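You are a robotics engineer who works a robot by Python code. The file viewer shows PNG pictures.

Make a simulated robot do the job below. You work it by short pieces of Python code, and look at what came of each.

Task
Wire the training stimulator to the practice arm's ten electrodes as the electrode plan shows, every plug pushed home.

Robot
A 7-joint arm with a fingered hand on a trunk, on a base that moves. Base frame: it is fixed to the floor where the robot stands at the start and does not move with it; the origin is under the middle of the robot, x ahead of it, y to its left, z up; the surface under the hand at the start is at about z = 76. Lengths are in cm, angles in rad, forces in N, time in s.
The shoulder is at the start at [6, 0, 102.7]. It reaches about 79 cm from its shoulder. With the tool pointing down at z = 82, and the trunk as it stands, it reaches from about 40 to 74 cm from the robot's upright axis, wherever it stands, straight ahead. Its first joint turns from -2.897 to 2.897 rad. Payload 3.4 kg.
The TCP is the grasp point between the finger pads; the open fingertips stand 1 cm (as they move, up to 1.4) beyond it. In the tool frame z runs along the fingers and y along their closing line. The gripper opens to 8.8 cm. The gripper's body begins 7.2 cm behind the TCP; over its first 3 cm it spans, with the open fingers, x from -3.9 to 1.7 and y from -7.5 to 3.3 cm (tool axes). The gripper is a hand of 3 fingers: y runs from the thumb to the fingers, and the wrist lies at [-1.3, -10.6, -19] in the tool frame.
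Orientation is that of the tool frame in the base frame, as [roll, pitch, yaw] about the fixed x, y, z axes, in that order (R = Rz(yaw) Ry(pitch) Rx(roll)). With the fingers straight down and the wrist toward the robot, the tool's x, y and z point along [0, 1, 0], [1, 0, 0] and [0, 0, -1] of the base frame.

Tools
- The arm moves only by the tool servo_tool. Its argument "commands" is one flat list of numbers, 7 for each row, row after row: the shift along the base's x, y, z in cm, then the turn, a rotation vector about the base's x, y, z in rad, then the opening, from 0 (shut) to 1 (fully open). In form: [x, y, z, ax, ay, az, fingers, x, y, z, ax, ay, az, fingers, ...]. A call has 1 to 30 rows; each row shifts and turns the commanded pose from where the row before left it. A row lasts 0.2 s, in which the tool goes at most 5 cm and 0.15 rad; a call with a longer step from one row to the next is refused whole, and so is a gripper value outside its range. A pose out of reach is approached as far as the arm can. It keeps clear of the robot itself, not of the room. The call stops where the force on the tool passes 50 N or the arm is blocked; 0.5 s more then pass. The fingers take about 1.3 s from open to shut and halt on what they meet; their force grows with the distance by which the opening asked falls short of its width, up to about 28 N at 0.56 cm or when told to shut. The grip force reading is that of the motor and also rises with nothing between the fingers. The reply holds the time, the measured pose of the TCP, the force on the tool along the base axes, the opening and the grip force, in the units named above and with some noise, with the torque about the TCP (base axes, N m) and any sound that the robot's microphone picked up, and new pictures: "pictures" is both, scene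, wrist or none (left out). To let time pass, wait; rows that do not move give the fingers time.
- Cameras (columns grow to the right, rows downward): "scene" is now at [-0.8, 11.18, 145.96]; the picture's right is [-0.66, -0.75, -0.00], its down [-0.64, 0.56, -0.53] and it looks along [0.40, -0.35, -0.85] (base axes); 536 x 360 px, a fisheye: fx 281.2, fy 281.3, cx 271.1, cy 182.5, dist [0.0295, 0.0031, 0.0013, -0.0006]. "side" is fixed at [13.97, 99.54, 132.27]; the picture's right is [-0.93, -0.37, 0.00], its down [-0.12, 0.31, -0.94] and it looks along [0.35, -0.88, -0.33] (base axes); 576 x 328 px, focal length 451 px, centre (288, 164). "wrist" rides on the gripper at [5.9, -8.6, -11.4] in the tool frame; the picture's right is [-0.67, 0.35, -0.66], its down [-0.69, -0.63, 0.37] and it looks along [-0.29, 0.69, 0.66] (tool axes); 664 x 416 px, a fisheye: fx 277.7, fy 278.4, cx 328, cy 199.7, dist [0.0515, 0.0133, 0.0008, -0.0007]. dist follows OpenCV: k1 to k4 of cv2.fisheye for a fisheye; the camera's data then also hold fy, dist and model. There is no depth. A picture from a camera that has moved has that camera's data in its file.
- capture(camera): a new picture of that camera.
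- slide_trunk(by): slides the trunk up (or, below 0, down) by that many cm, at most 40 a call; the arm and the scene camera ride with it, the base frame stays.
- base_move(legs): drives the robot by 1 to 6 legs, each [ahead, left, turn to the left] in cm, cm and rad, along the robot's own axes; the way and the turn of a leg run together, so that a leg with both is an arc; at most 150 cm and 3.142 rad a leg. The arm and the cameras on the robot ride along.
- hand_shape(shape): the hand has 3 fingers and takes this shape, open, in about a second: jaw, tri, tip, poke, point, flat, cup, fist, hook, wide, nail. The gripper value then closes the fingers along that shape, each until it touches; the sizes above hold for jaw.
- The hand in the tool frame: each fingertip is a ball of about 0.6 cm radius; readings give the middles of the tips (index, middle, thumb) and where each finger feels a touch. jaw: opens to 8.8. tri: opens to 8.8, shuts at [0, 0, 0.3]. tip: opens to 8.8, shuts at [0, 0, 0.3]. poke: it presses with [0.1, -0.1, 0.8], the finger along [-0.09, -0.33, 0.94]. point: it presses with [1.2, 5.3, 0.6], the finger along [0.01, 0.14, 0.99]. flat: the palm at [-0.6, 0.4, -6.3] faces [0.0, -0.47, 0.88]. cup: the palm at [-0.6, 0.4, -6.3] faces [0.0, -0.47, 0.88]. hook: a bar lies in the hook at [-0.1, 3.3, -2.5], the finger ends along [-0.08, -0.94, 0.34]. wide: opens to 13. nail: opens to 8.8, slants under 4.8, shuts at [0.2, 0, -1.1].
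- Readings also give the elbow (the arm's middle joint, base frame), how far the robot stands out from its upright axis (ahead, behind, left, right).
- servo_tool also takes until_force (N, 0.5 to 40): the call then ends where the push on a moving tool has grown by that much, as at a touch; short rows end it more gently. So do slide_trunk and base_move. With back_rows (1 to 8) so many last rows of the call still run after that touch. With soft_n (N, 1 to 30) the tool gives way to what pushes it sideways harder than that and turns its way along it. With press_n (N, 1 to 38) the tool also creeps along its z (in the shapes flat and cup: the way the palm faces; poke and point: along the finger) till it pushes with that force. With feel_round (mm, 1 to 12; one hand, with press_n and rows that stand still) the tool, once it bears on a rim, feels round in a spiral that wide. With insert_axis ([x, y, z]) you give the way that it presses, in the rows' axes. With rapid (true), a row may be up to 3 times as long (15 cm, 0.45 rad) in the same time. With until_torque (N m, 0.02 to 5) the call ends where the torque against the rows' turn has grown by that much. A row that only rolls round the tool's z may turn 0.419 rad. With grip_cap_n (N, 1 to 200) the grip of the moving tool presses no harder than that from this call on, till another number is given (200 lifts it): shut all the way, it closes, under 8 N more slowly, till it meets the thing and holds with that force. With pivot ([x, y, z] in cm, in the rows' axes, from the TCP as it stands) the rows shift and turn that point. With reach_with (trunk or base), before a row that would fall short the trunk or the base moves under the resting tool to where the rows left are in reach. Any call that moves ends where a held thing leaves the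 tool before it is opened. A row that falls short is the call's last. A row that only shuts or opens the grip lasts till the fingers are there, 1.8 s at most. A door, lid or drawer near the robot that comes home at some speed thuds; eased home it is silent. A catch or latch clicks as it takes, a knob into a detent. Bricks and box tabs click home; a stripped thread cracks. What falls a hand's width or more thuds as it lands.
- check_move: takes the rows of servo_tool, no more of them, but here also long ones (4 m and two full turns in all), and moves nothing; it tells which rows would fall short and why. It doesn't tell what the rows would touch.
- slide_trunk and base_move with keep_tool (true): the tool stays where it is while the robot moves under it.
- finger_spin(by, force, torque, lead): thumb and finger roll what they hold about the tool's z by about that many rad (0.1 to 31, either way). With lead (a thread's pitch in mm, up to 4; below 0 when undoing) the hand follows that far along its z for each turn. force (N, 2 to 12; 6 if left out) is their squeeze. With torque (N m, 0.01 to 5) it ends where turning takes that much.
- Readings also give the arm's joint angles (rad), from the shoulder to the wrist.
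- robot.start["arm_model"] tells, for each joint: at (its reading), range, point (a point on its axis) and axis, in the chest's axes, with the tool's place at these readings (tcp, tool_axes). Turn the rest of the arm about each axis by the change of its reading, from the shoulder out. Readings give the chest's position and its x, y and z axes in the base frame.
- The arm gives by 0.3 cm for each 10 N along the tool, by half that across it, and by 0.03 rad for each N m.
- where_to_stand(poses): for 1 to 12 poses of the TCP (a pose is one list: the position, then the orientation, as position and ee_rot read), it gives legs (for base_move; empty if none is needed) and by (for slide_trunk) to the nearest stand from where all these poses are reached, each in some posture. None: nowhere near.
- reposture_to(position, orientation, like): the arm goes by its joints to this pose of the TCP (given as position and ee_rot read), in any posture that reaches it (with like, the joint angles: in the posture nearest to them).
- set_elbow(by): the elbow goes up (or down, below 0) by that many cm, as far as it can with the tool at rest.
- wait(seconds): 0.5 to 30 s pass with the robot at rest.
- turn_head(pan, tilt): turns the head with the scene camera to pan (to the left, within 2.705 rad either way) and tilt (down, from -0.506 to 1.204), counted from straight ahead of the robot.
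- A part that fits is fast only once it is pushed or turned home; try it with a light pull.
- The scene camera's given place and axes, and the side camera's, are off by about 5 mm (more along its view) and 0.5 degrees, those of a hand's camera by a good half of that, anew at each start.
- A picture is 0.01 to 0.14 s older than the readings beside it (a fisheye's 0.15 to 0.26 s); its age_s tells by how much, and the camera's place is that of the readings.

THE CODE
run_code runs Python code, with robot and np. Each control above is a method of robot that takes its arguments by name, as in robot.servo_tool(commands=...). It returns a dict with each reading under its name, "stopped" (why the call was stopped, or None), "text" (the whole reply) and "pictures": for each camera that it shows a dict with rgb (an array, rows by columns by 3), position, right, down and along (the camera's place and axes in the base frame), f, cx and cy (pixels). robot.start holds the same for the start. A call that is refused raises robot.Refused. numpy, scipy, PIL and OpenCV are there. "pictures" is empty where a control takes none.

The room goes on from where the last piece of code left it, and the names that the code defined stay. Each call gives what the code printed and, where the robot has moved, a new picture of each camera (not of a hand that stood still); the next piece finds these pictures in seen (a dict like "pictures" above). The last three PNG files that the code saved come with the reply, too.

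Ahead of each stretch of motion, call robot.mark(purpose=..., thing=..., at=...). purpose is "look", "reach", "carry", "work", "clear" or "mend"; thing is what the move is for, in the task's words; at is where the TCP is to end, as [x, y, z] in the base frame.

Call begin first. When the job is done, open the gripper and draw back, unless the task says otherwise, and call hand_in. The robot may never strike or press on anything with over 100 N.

Request:
begin()

```text
The code runs in /workdir/runs/start0.
t: 0.0
position: [32.31, -18.34, 102.04]
ee_rot: [3.141, 0.0, 1.57]
wrist_force: [0.6, 0.5, 0.2]
torque: [0.02, 0.0, -0.03]
grip_width: 8.75
grasp_force: 0.1
shape: jaw
fingertips: [[0.56, 4.87, 0.15], [-0.83, 5.0, 0.34], [0.02, -5.01, 0.13]]
joint angles: [0.454, -0.353, -0.37, 2.248, 0.466, 0.824, -1.082]
elbow: [0.11, 1.62, 128.2]
trunk travel left (down, up): [-50.0, 9.0]
robot x, y, heading: [0.14, -0.05, 0.001]
stands out: [38.7, 24.5, 23.7, 24.9]
chest position: [-0.11, 0.06, 102.65]
chest axes: [[1.0, 0.0, 0.0008], [0.0, 1.0, -0.0003], [-0.0008, 0.0003, 1.0]]
head pan, tilt: [-0.721, 1.014]
at 0 s; pictures: scene, wrist, side
```

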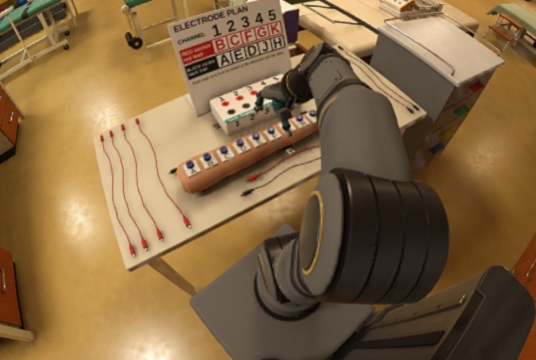

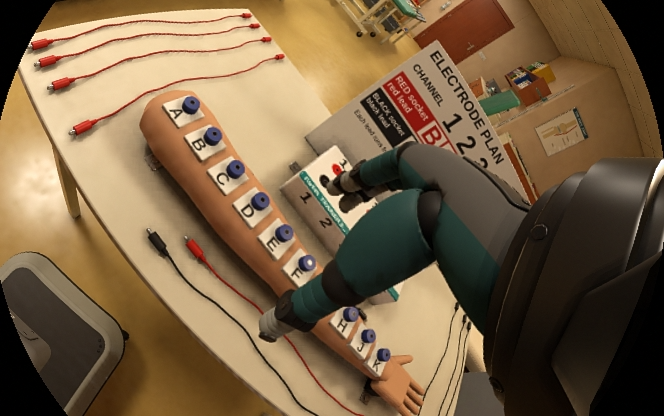

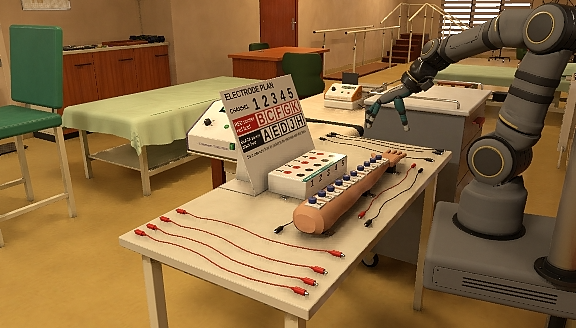

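```python
import numpy as np, cv2, os
from PIL import Image
s=robot.start
print(s.keys())
for k,v in s.items():
    if k not in('pictures','text'): print(k,v)
for c,p in s['pictures'].items():
    print(c,{k:v for k,v in p.items() if k!='rgb'},p['rgb'].shape)
def save(img,name,box=None,sc=3):
    im=Image.fromarray(np.asarray(img).astype(np.uint8))
    if box: im=im.crop(box)
    im=im.resize((int(im.width*sc),int(im.height*sc)),Image.LANCZOS)
    im.save(name)
save(s['pictures']['scene']['rgb'],'a.png',(80,0,440,280),4)
save(s['pictures']['side']['rgb'],'b.png',(110,60,470,328),4)
save(s['pictures']['wrist']['rgb'],'c.png',None,2.2)
print(os.getcwd())
```

```text
dict_keys(['stopped', 'text', 't', 'position', 'ee_rot', 'wrist_force', 'torque', 'grip_width', 'grasp_force', 'shape', 'fingertips', 'joint angles', 'elbow', 'trunk travel left (down, up)', 'robot x, y, heading', 'stands out', 'chest position', 'chest axes', 'head pan, tilt', 'pictures', 'arm_model'])
stopped None
t 0.0
position [32.31, -18.34, 102.04]
ee_rot [3.141, 0.0, 1.57]
wrist_force [0.6, 0.5, 0.2]
torque [0.02, 0.0, -0.03]
grip_width 8.75
grasp_force 0.1
shape jaw
fingertips [[0.56, 4.87, 0.15], [-0.83, 5.0, 0.34], [0.02, -5.01, 0.13]]
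joint angles [0.454, -0.353, -0.37, 2.248, 0.466, 0.824, -1.082]
elbow [0.11, 1.62, 128.2]
trunk travel left (down, up) [-50.0, 9.0]
robot x, y, heading [0.14, -0.05, 0.001]
stands out [38.7, 24.5, 23.7, 24.9]
chest position [-0.11, 0.06, 102.65]
chest axes [[1.0, 0.0, 0.0008], [0.0, 1.0, -0.0003], [-0.0008, 0.0003, 1.0]]
head pan, tilt [-0.721, 1.014]
arm_model {'at': [0.45448, -0.35343, -0.36984, 2.24729, 0.46635, 0.82362, -1.08263], 'range': [[-2.86234, 2.86234], [-1.46608, 2.05949], [-2.56563, 2.56563], [0.03491, 2.56563], [-2.86234, 2.86234], [-2.00713, 2.00713], [-3.00197, 3.00197]], 'point': [[6.07, -0.03, -15.32], [6.08, -0.03, 0.03], [3.66, 1.15, 7.36], [0.15, 1.49, 25.57], [7.47, -6.07, 25.42], [21.9, -19.75, 18.31], [26.11, -19.75, 12.72]], 'axis': [[-0.0008, 0.0003, -1.0], [0.439, 0.8985, -0.0001], [-0.3102, 0.1516, 0.9385], [0.7141, 0.6888, 0.1247], [0.6835, -0.6477, -0.3365], [0.7058, 0.4689, 0.5311], [0.6011, 0.0003, -0.7992]], 'slides': [False, False, False, False, False, False, False], 'tcp': [32.48, -18.47, -0.67], 'tool_axes': [[-0.0001, 1.0, 0.0003], [1.0, 0.0001, -0.0009], [-0.0009, 0.0003, -1.0]]}
scene {'position': array([ -0.8 ,  11.18, 145.96]), 'right': array([-6.598e-01, -7.515e-01, -3.000e-04]), 'down': array([-0.6373,  0.5597, -0.5297]), 'along': array([ 0.3982, -0.3493, -0.8482]), 'f': 281.2, 'cx': 271.1, 'cy': 182.5, 'fy': 281.3, 'dist': array([ 0.0295,  0.0031,  0.0013, -0.0006]), 'model': 'fisheye', 'age_s': 0.221} (360, 536, 3)
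wrist {'position': array([ 23.8 , -12.47, 113.48]), 'right': array([ 0.3471, -0.6704,  0.6558]), 'down': array([-0.6296, -0.6848, -0.3669]), 'along': array([ 0.6951, -0.2855, -0.6597]), 'f': 277.7, 'cx': 328.0, 'cy': 199.7, 'fy': 278.4, 'dist': array([ 0.0515,  0.0133,  0.0008, -0.0007]), 'model': 'fisheye', 'age_s': 0.224} (416, 664, 3)
side {'position': array([ 13.97,  99.54, 132.27]), 'right': array([-0.9299, -0.3677,  0.    ]), 'down': array([-0.1217,  0.3077, -0.9437]), 'along': array([ 0.347 , -0.8775, -0.3309]), 'f': 450.6, 'cx': 288.0, 'cy': 164.0, 'age_s': 0.041} (328, 576, 3)
/workdir/runs/start0
at 0 s; pictures: a.png, b.png, c.png
```

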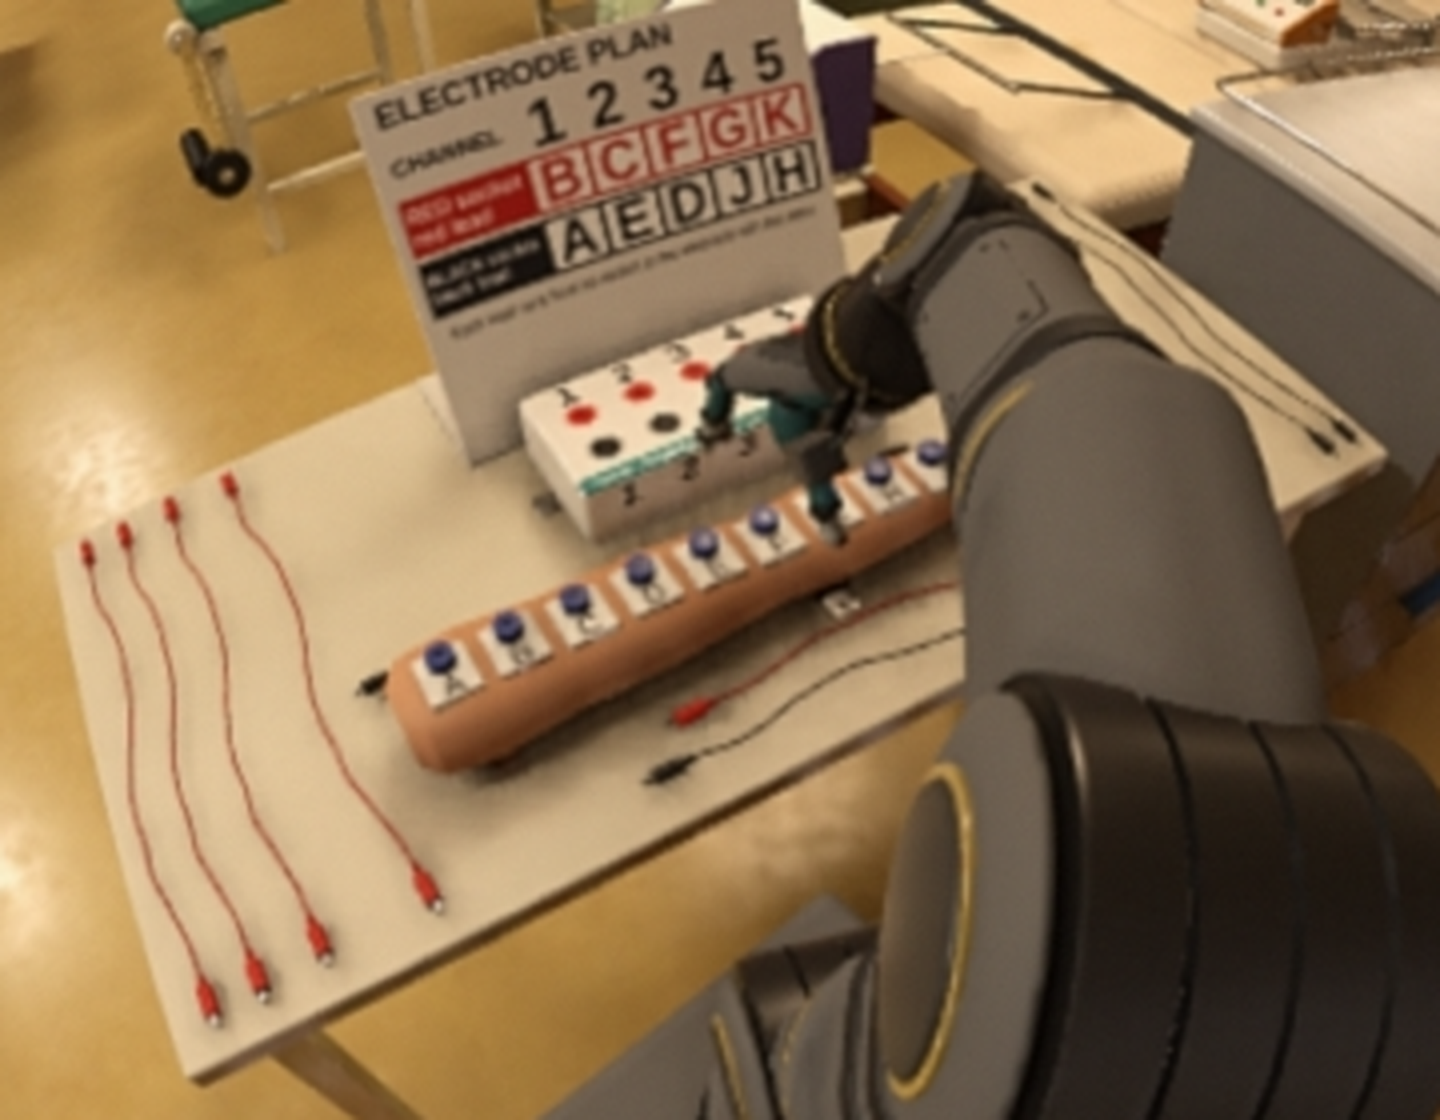

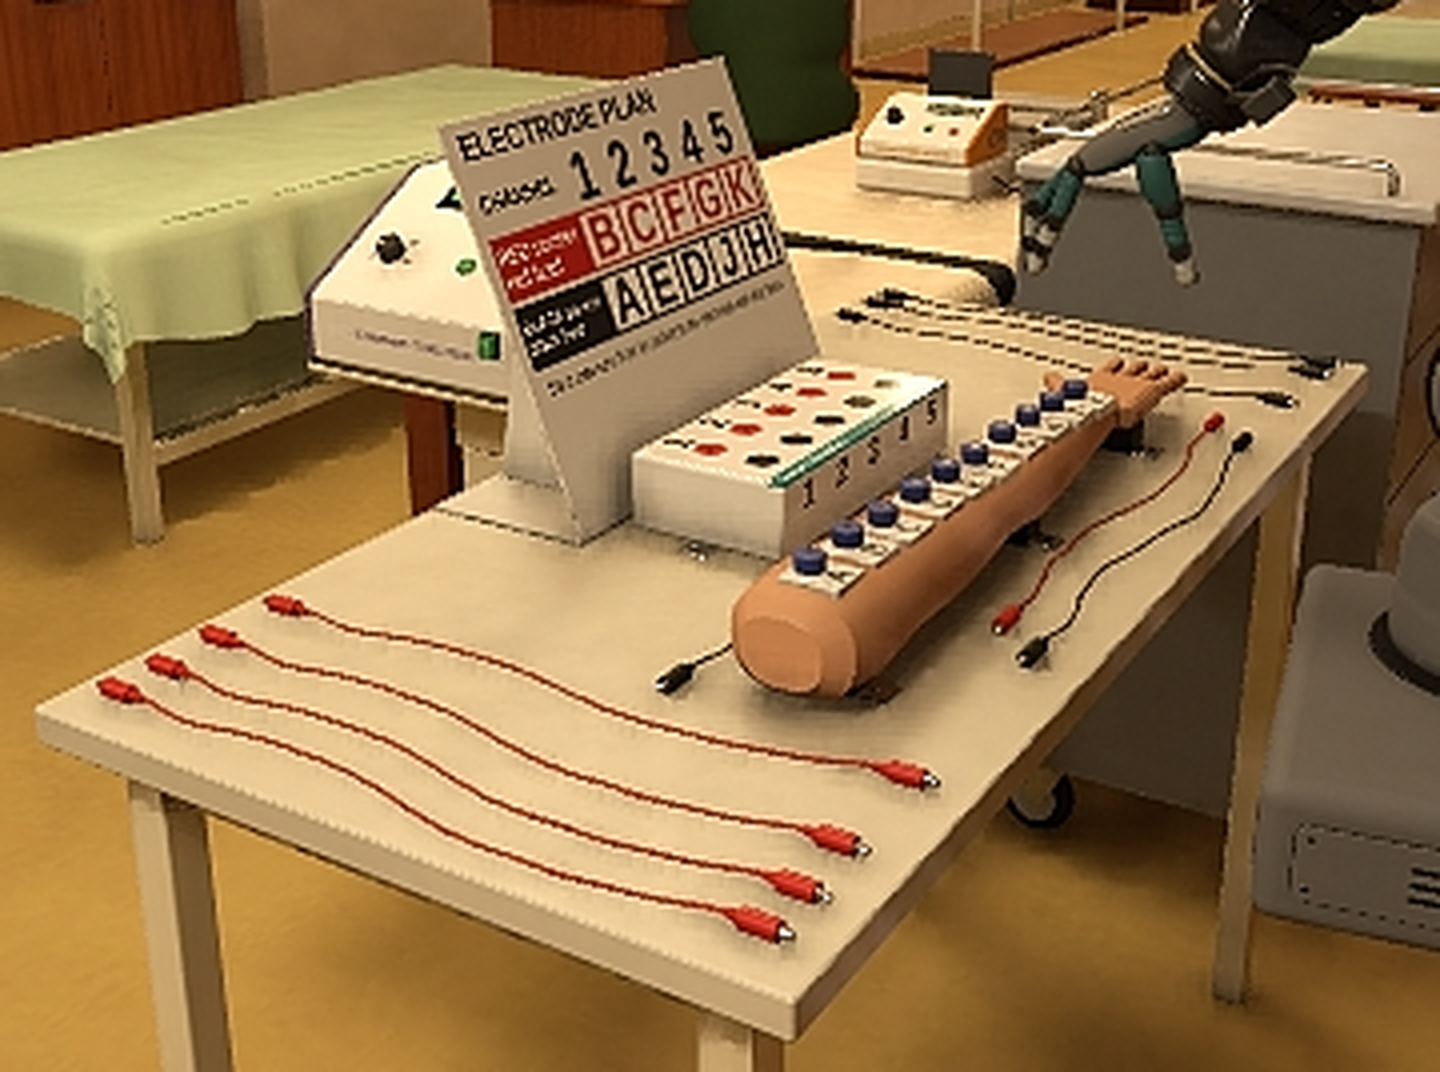

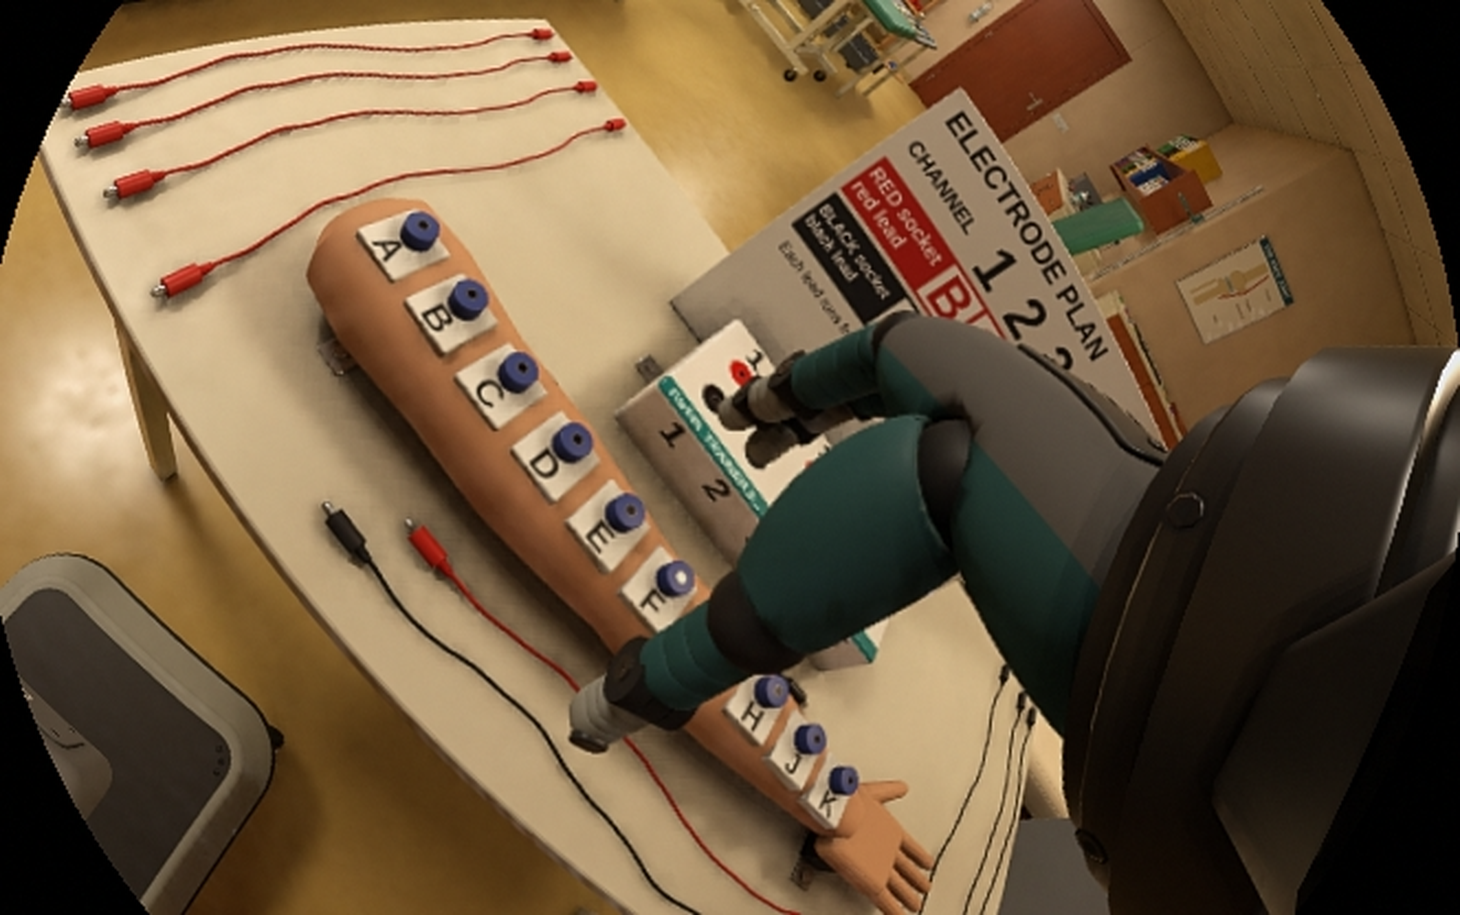

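```python
from scipy.spatial.transform import Rotation as Rot
from scipy.optimize import least_squares
np.set_printoptions(precision=3,suppress=True,linewidth=160)
def camR(c):
    R=np.array([c['right'],c['down'],c['along']],float)
    U,_,V=np.linalg.svd(R); return U@V
def proj(c,P):
    P=np.atleast_2d(np.asarray(P,float)); q=(P-c['position'])@camR(c).T
    if c.get('model')=='fisheye':
        r=np.hypot(q[:,0],q[:,1])+1e-12; th=np.arctan2(r,q[:,2]); k=c['dist']
        td=th*(1+k[0]*th**2+k[1]*th**4+k[2]*th**6+k[3]*th**8)
        return np.stack([c['cx']+c['f']*td*q[:,0]/r,c['cy']+c['fy']*td*q[:,1]/r],1)
    return np.stack([c['cx']+c['f']*q[:,0]/q[:,2],c['cy']+c['f']*q[:,1]/q[:,2]],1)
def ray(c,uv):
    u,v=uv
    if c.get('model')=='fisheye':
        x=(u-c['cx'])/c['f'];y=(v-c['cy'])/c['fy'];td=np.hypot(x,y)+1e-12;k=c['dist'];th=td
        for _ in range(20): th=td/(1+k[0]*th**2+k[1]*th**4+k[2]*th**6+k[3]*th**8)
        d=np.array([np.sin(th)*x/td,np.sin(th)*y/td,np.cos(th)])
    else:
        d=np.array([(u-c['cx'])/c['f'],(v-c['cy'])/c['f'],1]);d/=np.linalg.norm(d)
    return camR(c).T@d
def onz(c,uv,z):
    d=ray(c,uv);return c['position']+d*(z-c['position'][2])/d[2]
def tri(obs):
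    A=np.zeros((3,3));b=np.zeros(3)
    for c,uv in obs:
        d=ray(c,uv);M=np.eye(3)-np.outer(d,d);A+=M;b+=M@c['position']
    P=np.linalg.solve(A,b)
    return P,[np.round(proj(c,P)[0]-uv,1) for c,uv in obs]
def grab(cam,n=4):
    ps=[robot.capture(camera=cam)['pictures'][cam] for _ in range(n)]
    c=dict(ps[-1]); c['rgb']=np.mean([p['rgb'].astype(float) for p in ps],0)
    for k in('position','right','down','along'): c[k]=np.mean([p[k] for p in ps],0)
    return c
def zoom(c,name,box,sc=6,pts=None,step=10,gam=1.0):
    x0,y0,x1,y1=[int(b) for b in box]
    img=np.clip(255*(np.asarray(c['rgb'],float)/255)**gam,0,255).astype(np.float32)
    M=np.array([[sc,0,-x0*sc],[0,sc,-y0*sc]],float)
    o=np.clip(cv2.warpAffine(img,M,(int((x1-x0)*sc),int((y1-y0)*sc)),flags=cv2.INTER_CUBIC),0,255).astype(np.uint8).copy()
    for x in range((x0//step+1)*step,x1,step):
        cv2.line(o,(int((x-x0)*sc),0),(int((x-x0)*sc),8),(0,255,255),1);cv2.putText(o,str(x),(int((x-x0)*sc)-12,20),0,0.4,(0,255,255),1)
    for y in range((y0//step+1)*step,y1,step):
        cv2.line(o,(0,int((y-y0)*sc)),(8,int((y-y0)*sc)),(0,255,255),1);cv2.putText(o,str(y),(10,int((y-y0)*sc)+4),0,0.4,(0,255,255),1)
    if pts is not None:
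        for u,v in pts: cv2.drawMarker(o,(int(round((u-x0)*sc)),int(round((v-y0)*sc))),(0,255,0),cv2.MARKER_CROSS,9,1)
    if name: Image.fromarray(o).save(name)
    return o
r=robot.capture(camera='side');print(r.keys(), r.get('t'))
S0=grab('scene',6);D0=grab('side',6);W0=grab('wrist',6)
print(W0['position'],s['pictures']['wrist']['position'])
zoom(W0,'a.png',(130,80,400,300),5)
zoom(S0,'b.png',(160,60,340,210),7)
zoom(D0,'c.png',(255,135,455,245),7)
```

```text
dict_keys(['stopped', 'text', 'taken', 'pictures']) None
[ 23.8  -12.47 113.48] [ 23.8  -12.47 113.48]
at 0 s; pictures: a.png, b.png, c.png
```

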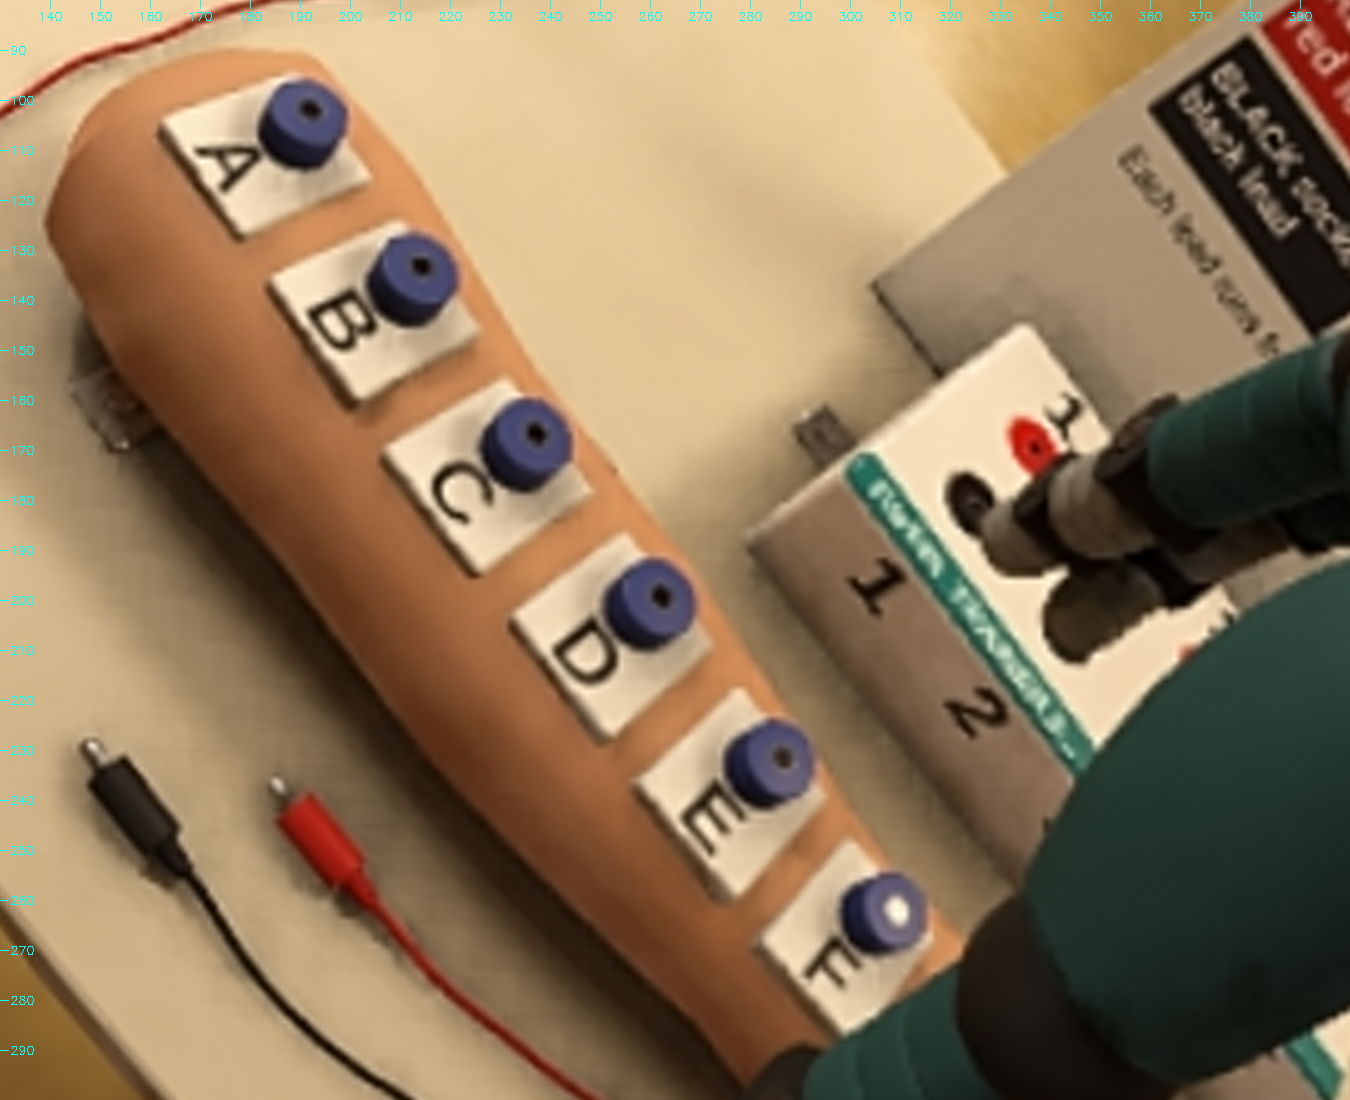

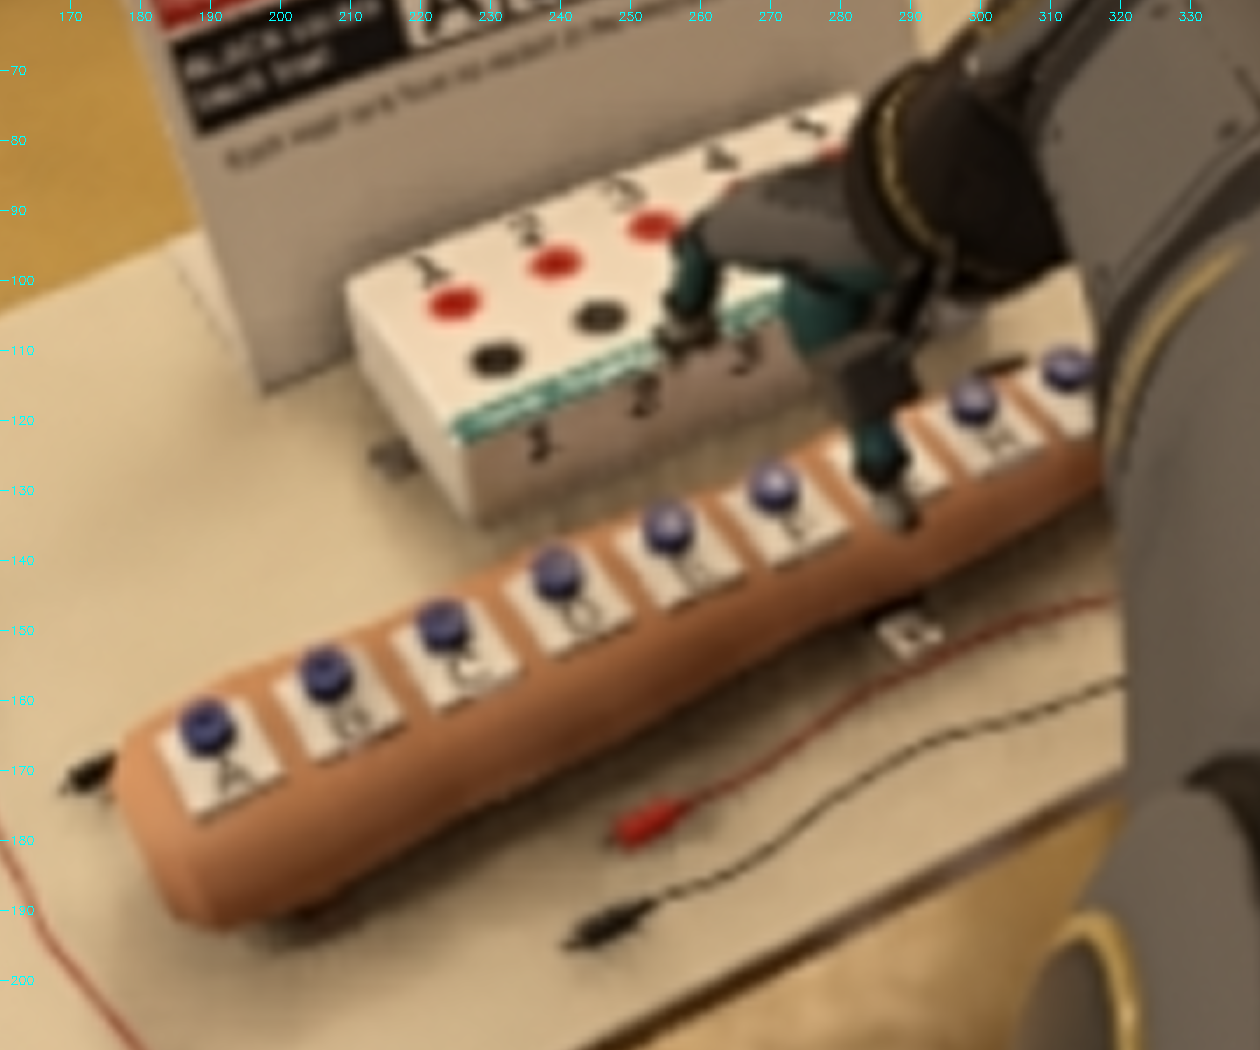

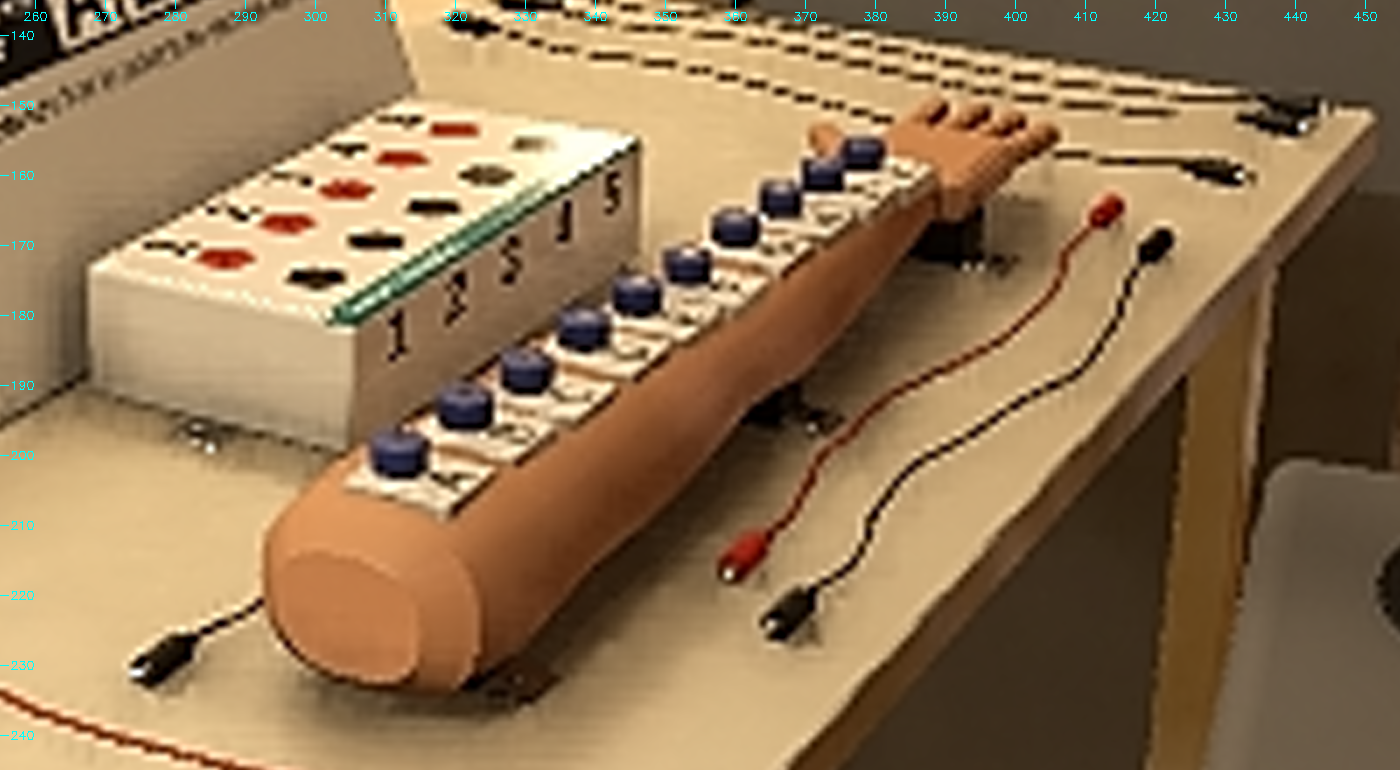

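```python
zoom(W0,'a.png',(290,270,490,416),7)
zoom(W0,'b.png',(10,0,300,150),5)
a=zoom(S0,None,(90,105,200,270),6); b=zoom(S0,None,(310,0,440,165),6)
Image.fromarray(np.hstack([a,b])).save('c.png')
```

```text
at 0 s; pictures: a.png, b.png, c.png
```

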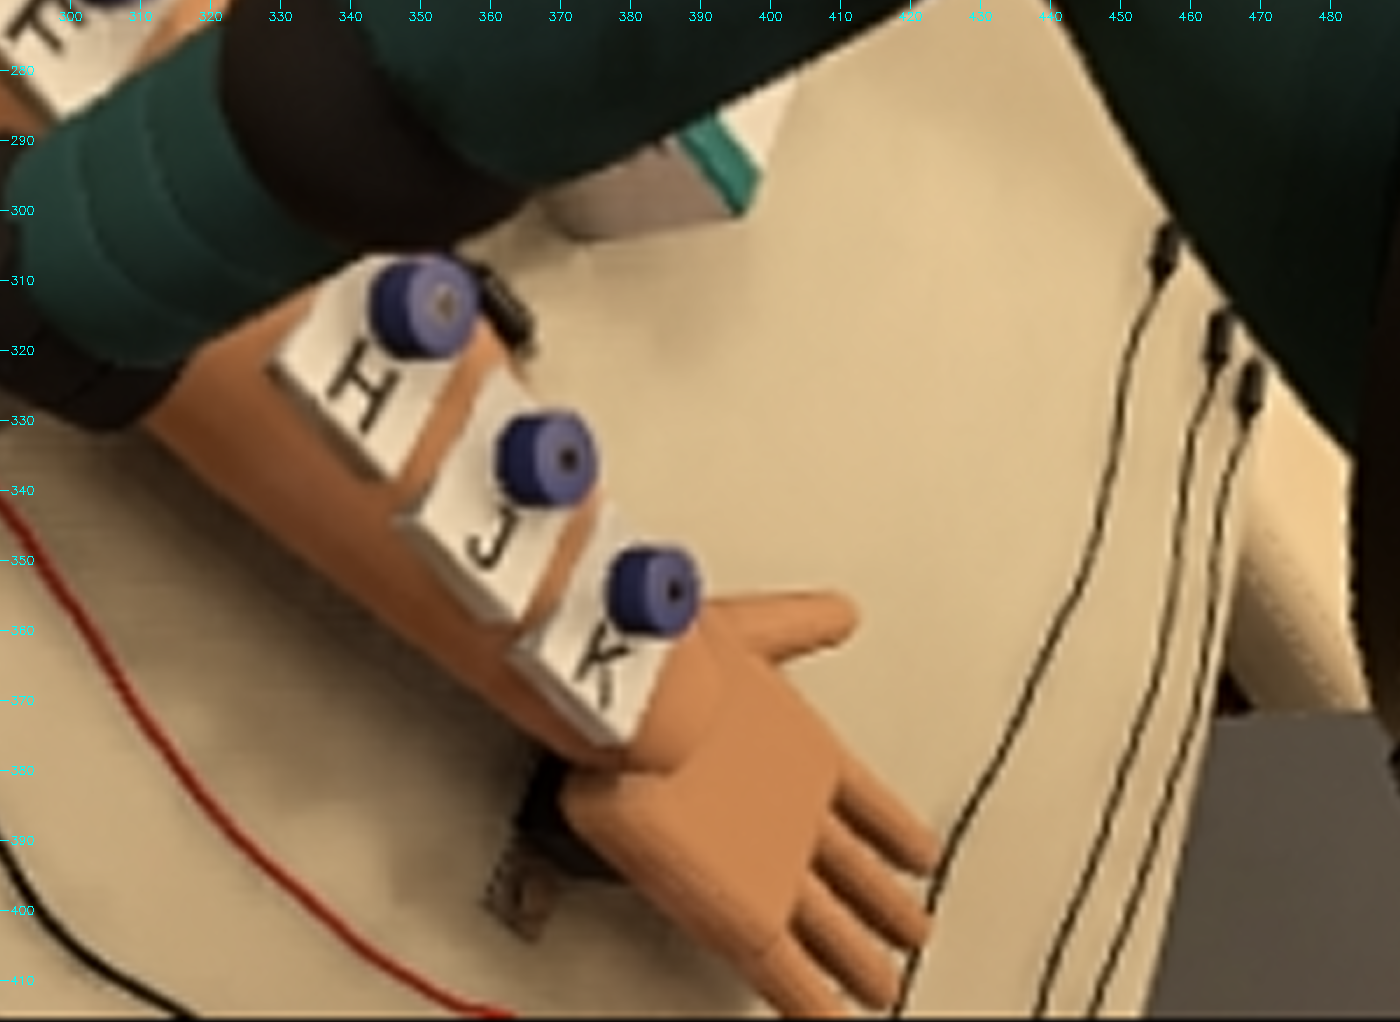

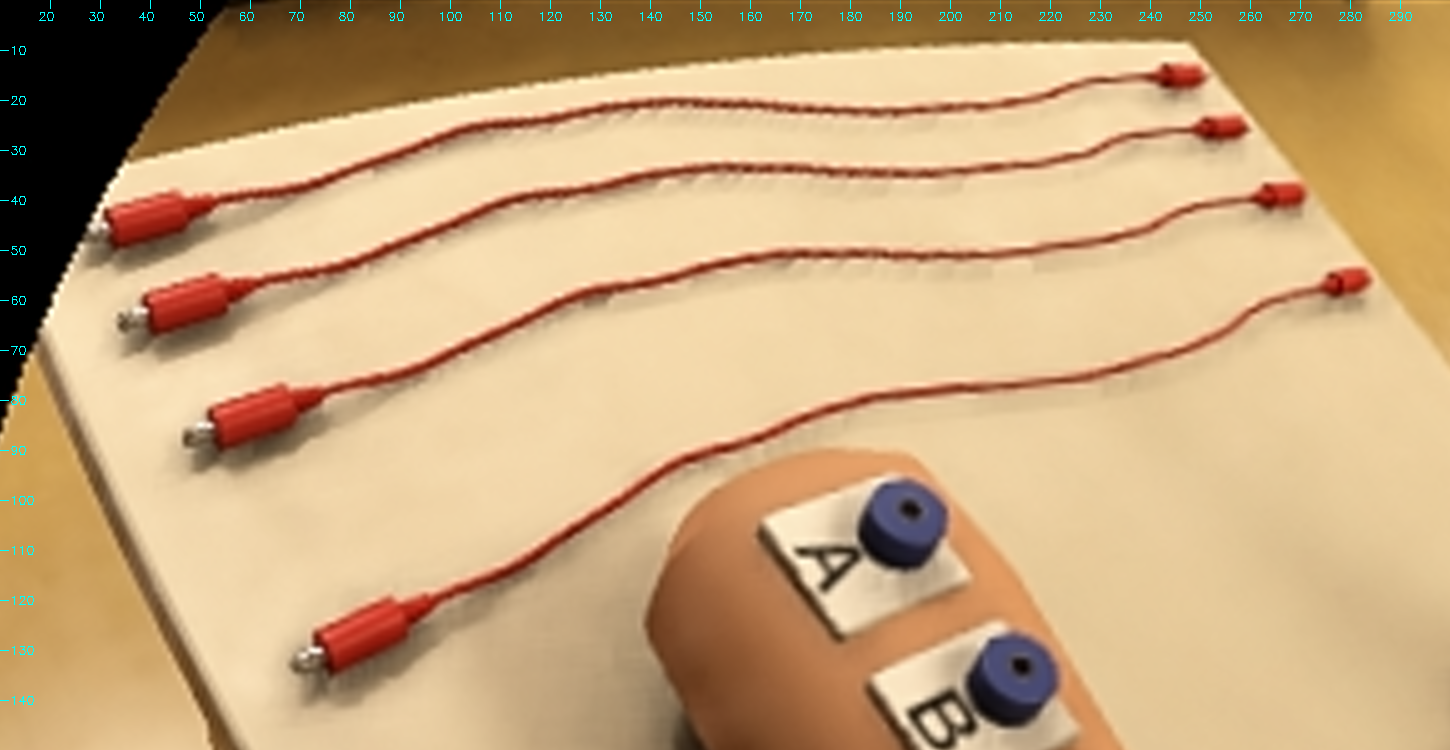

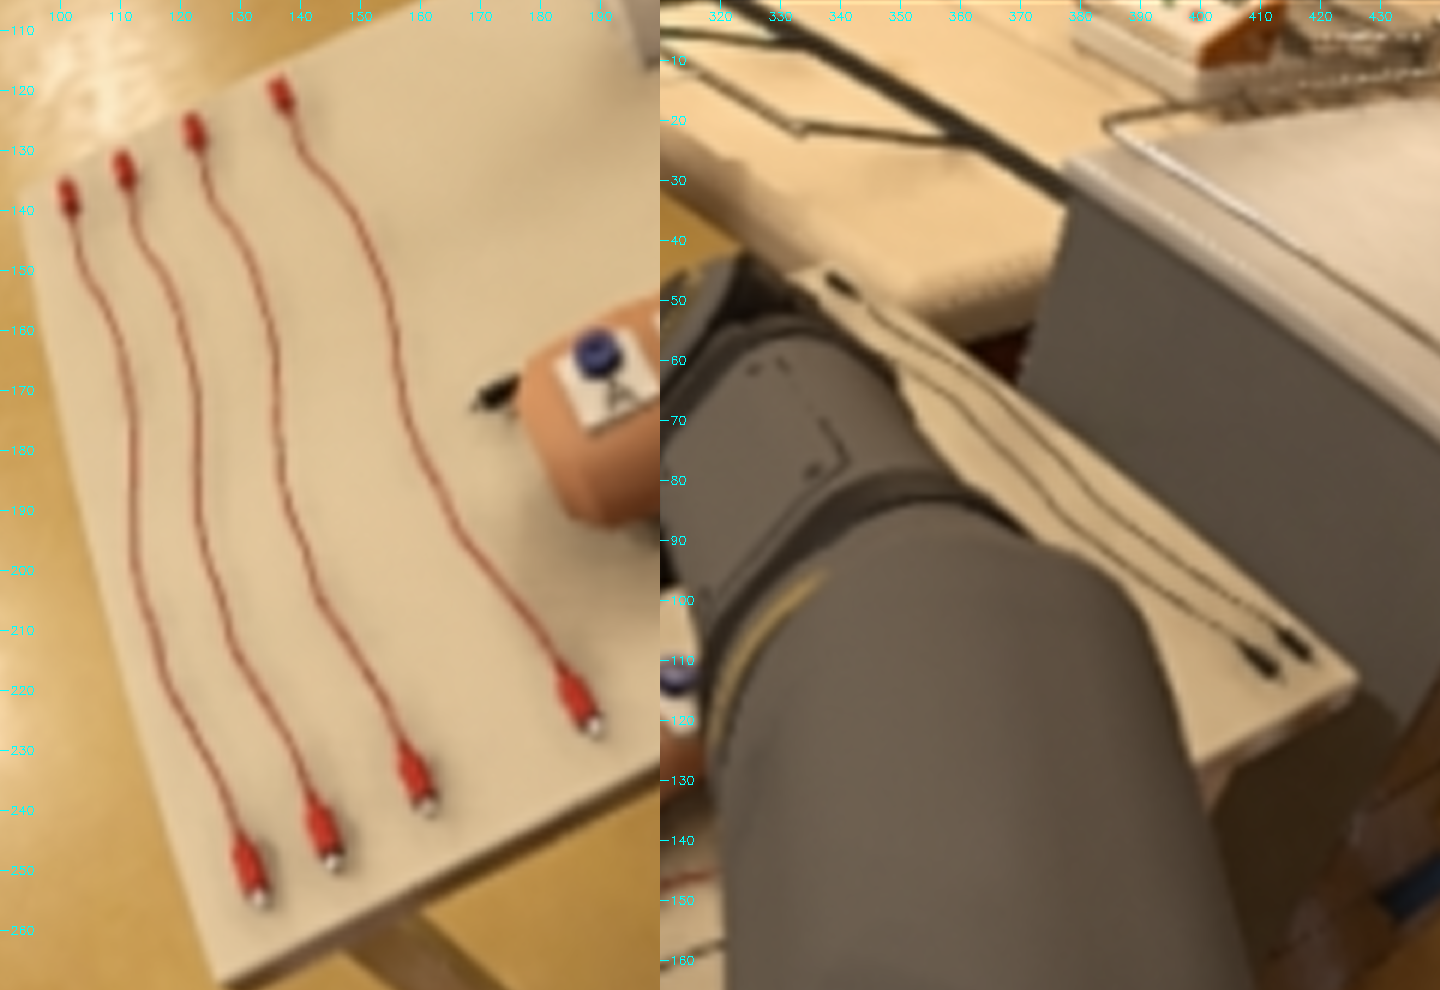

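```python
zoom(D0,'a.png',(115,195,355,325),6)
zoom(D0,'b.png',(305,120,460,180),9)
zoom(W0,'c.png',(135,215,225,275),14)
```

```text
at 0 s; pictures: a.png, b.png, c.png
```

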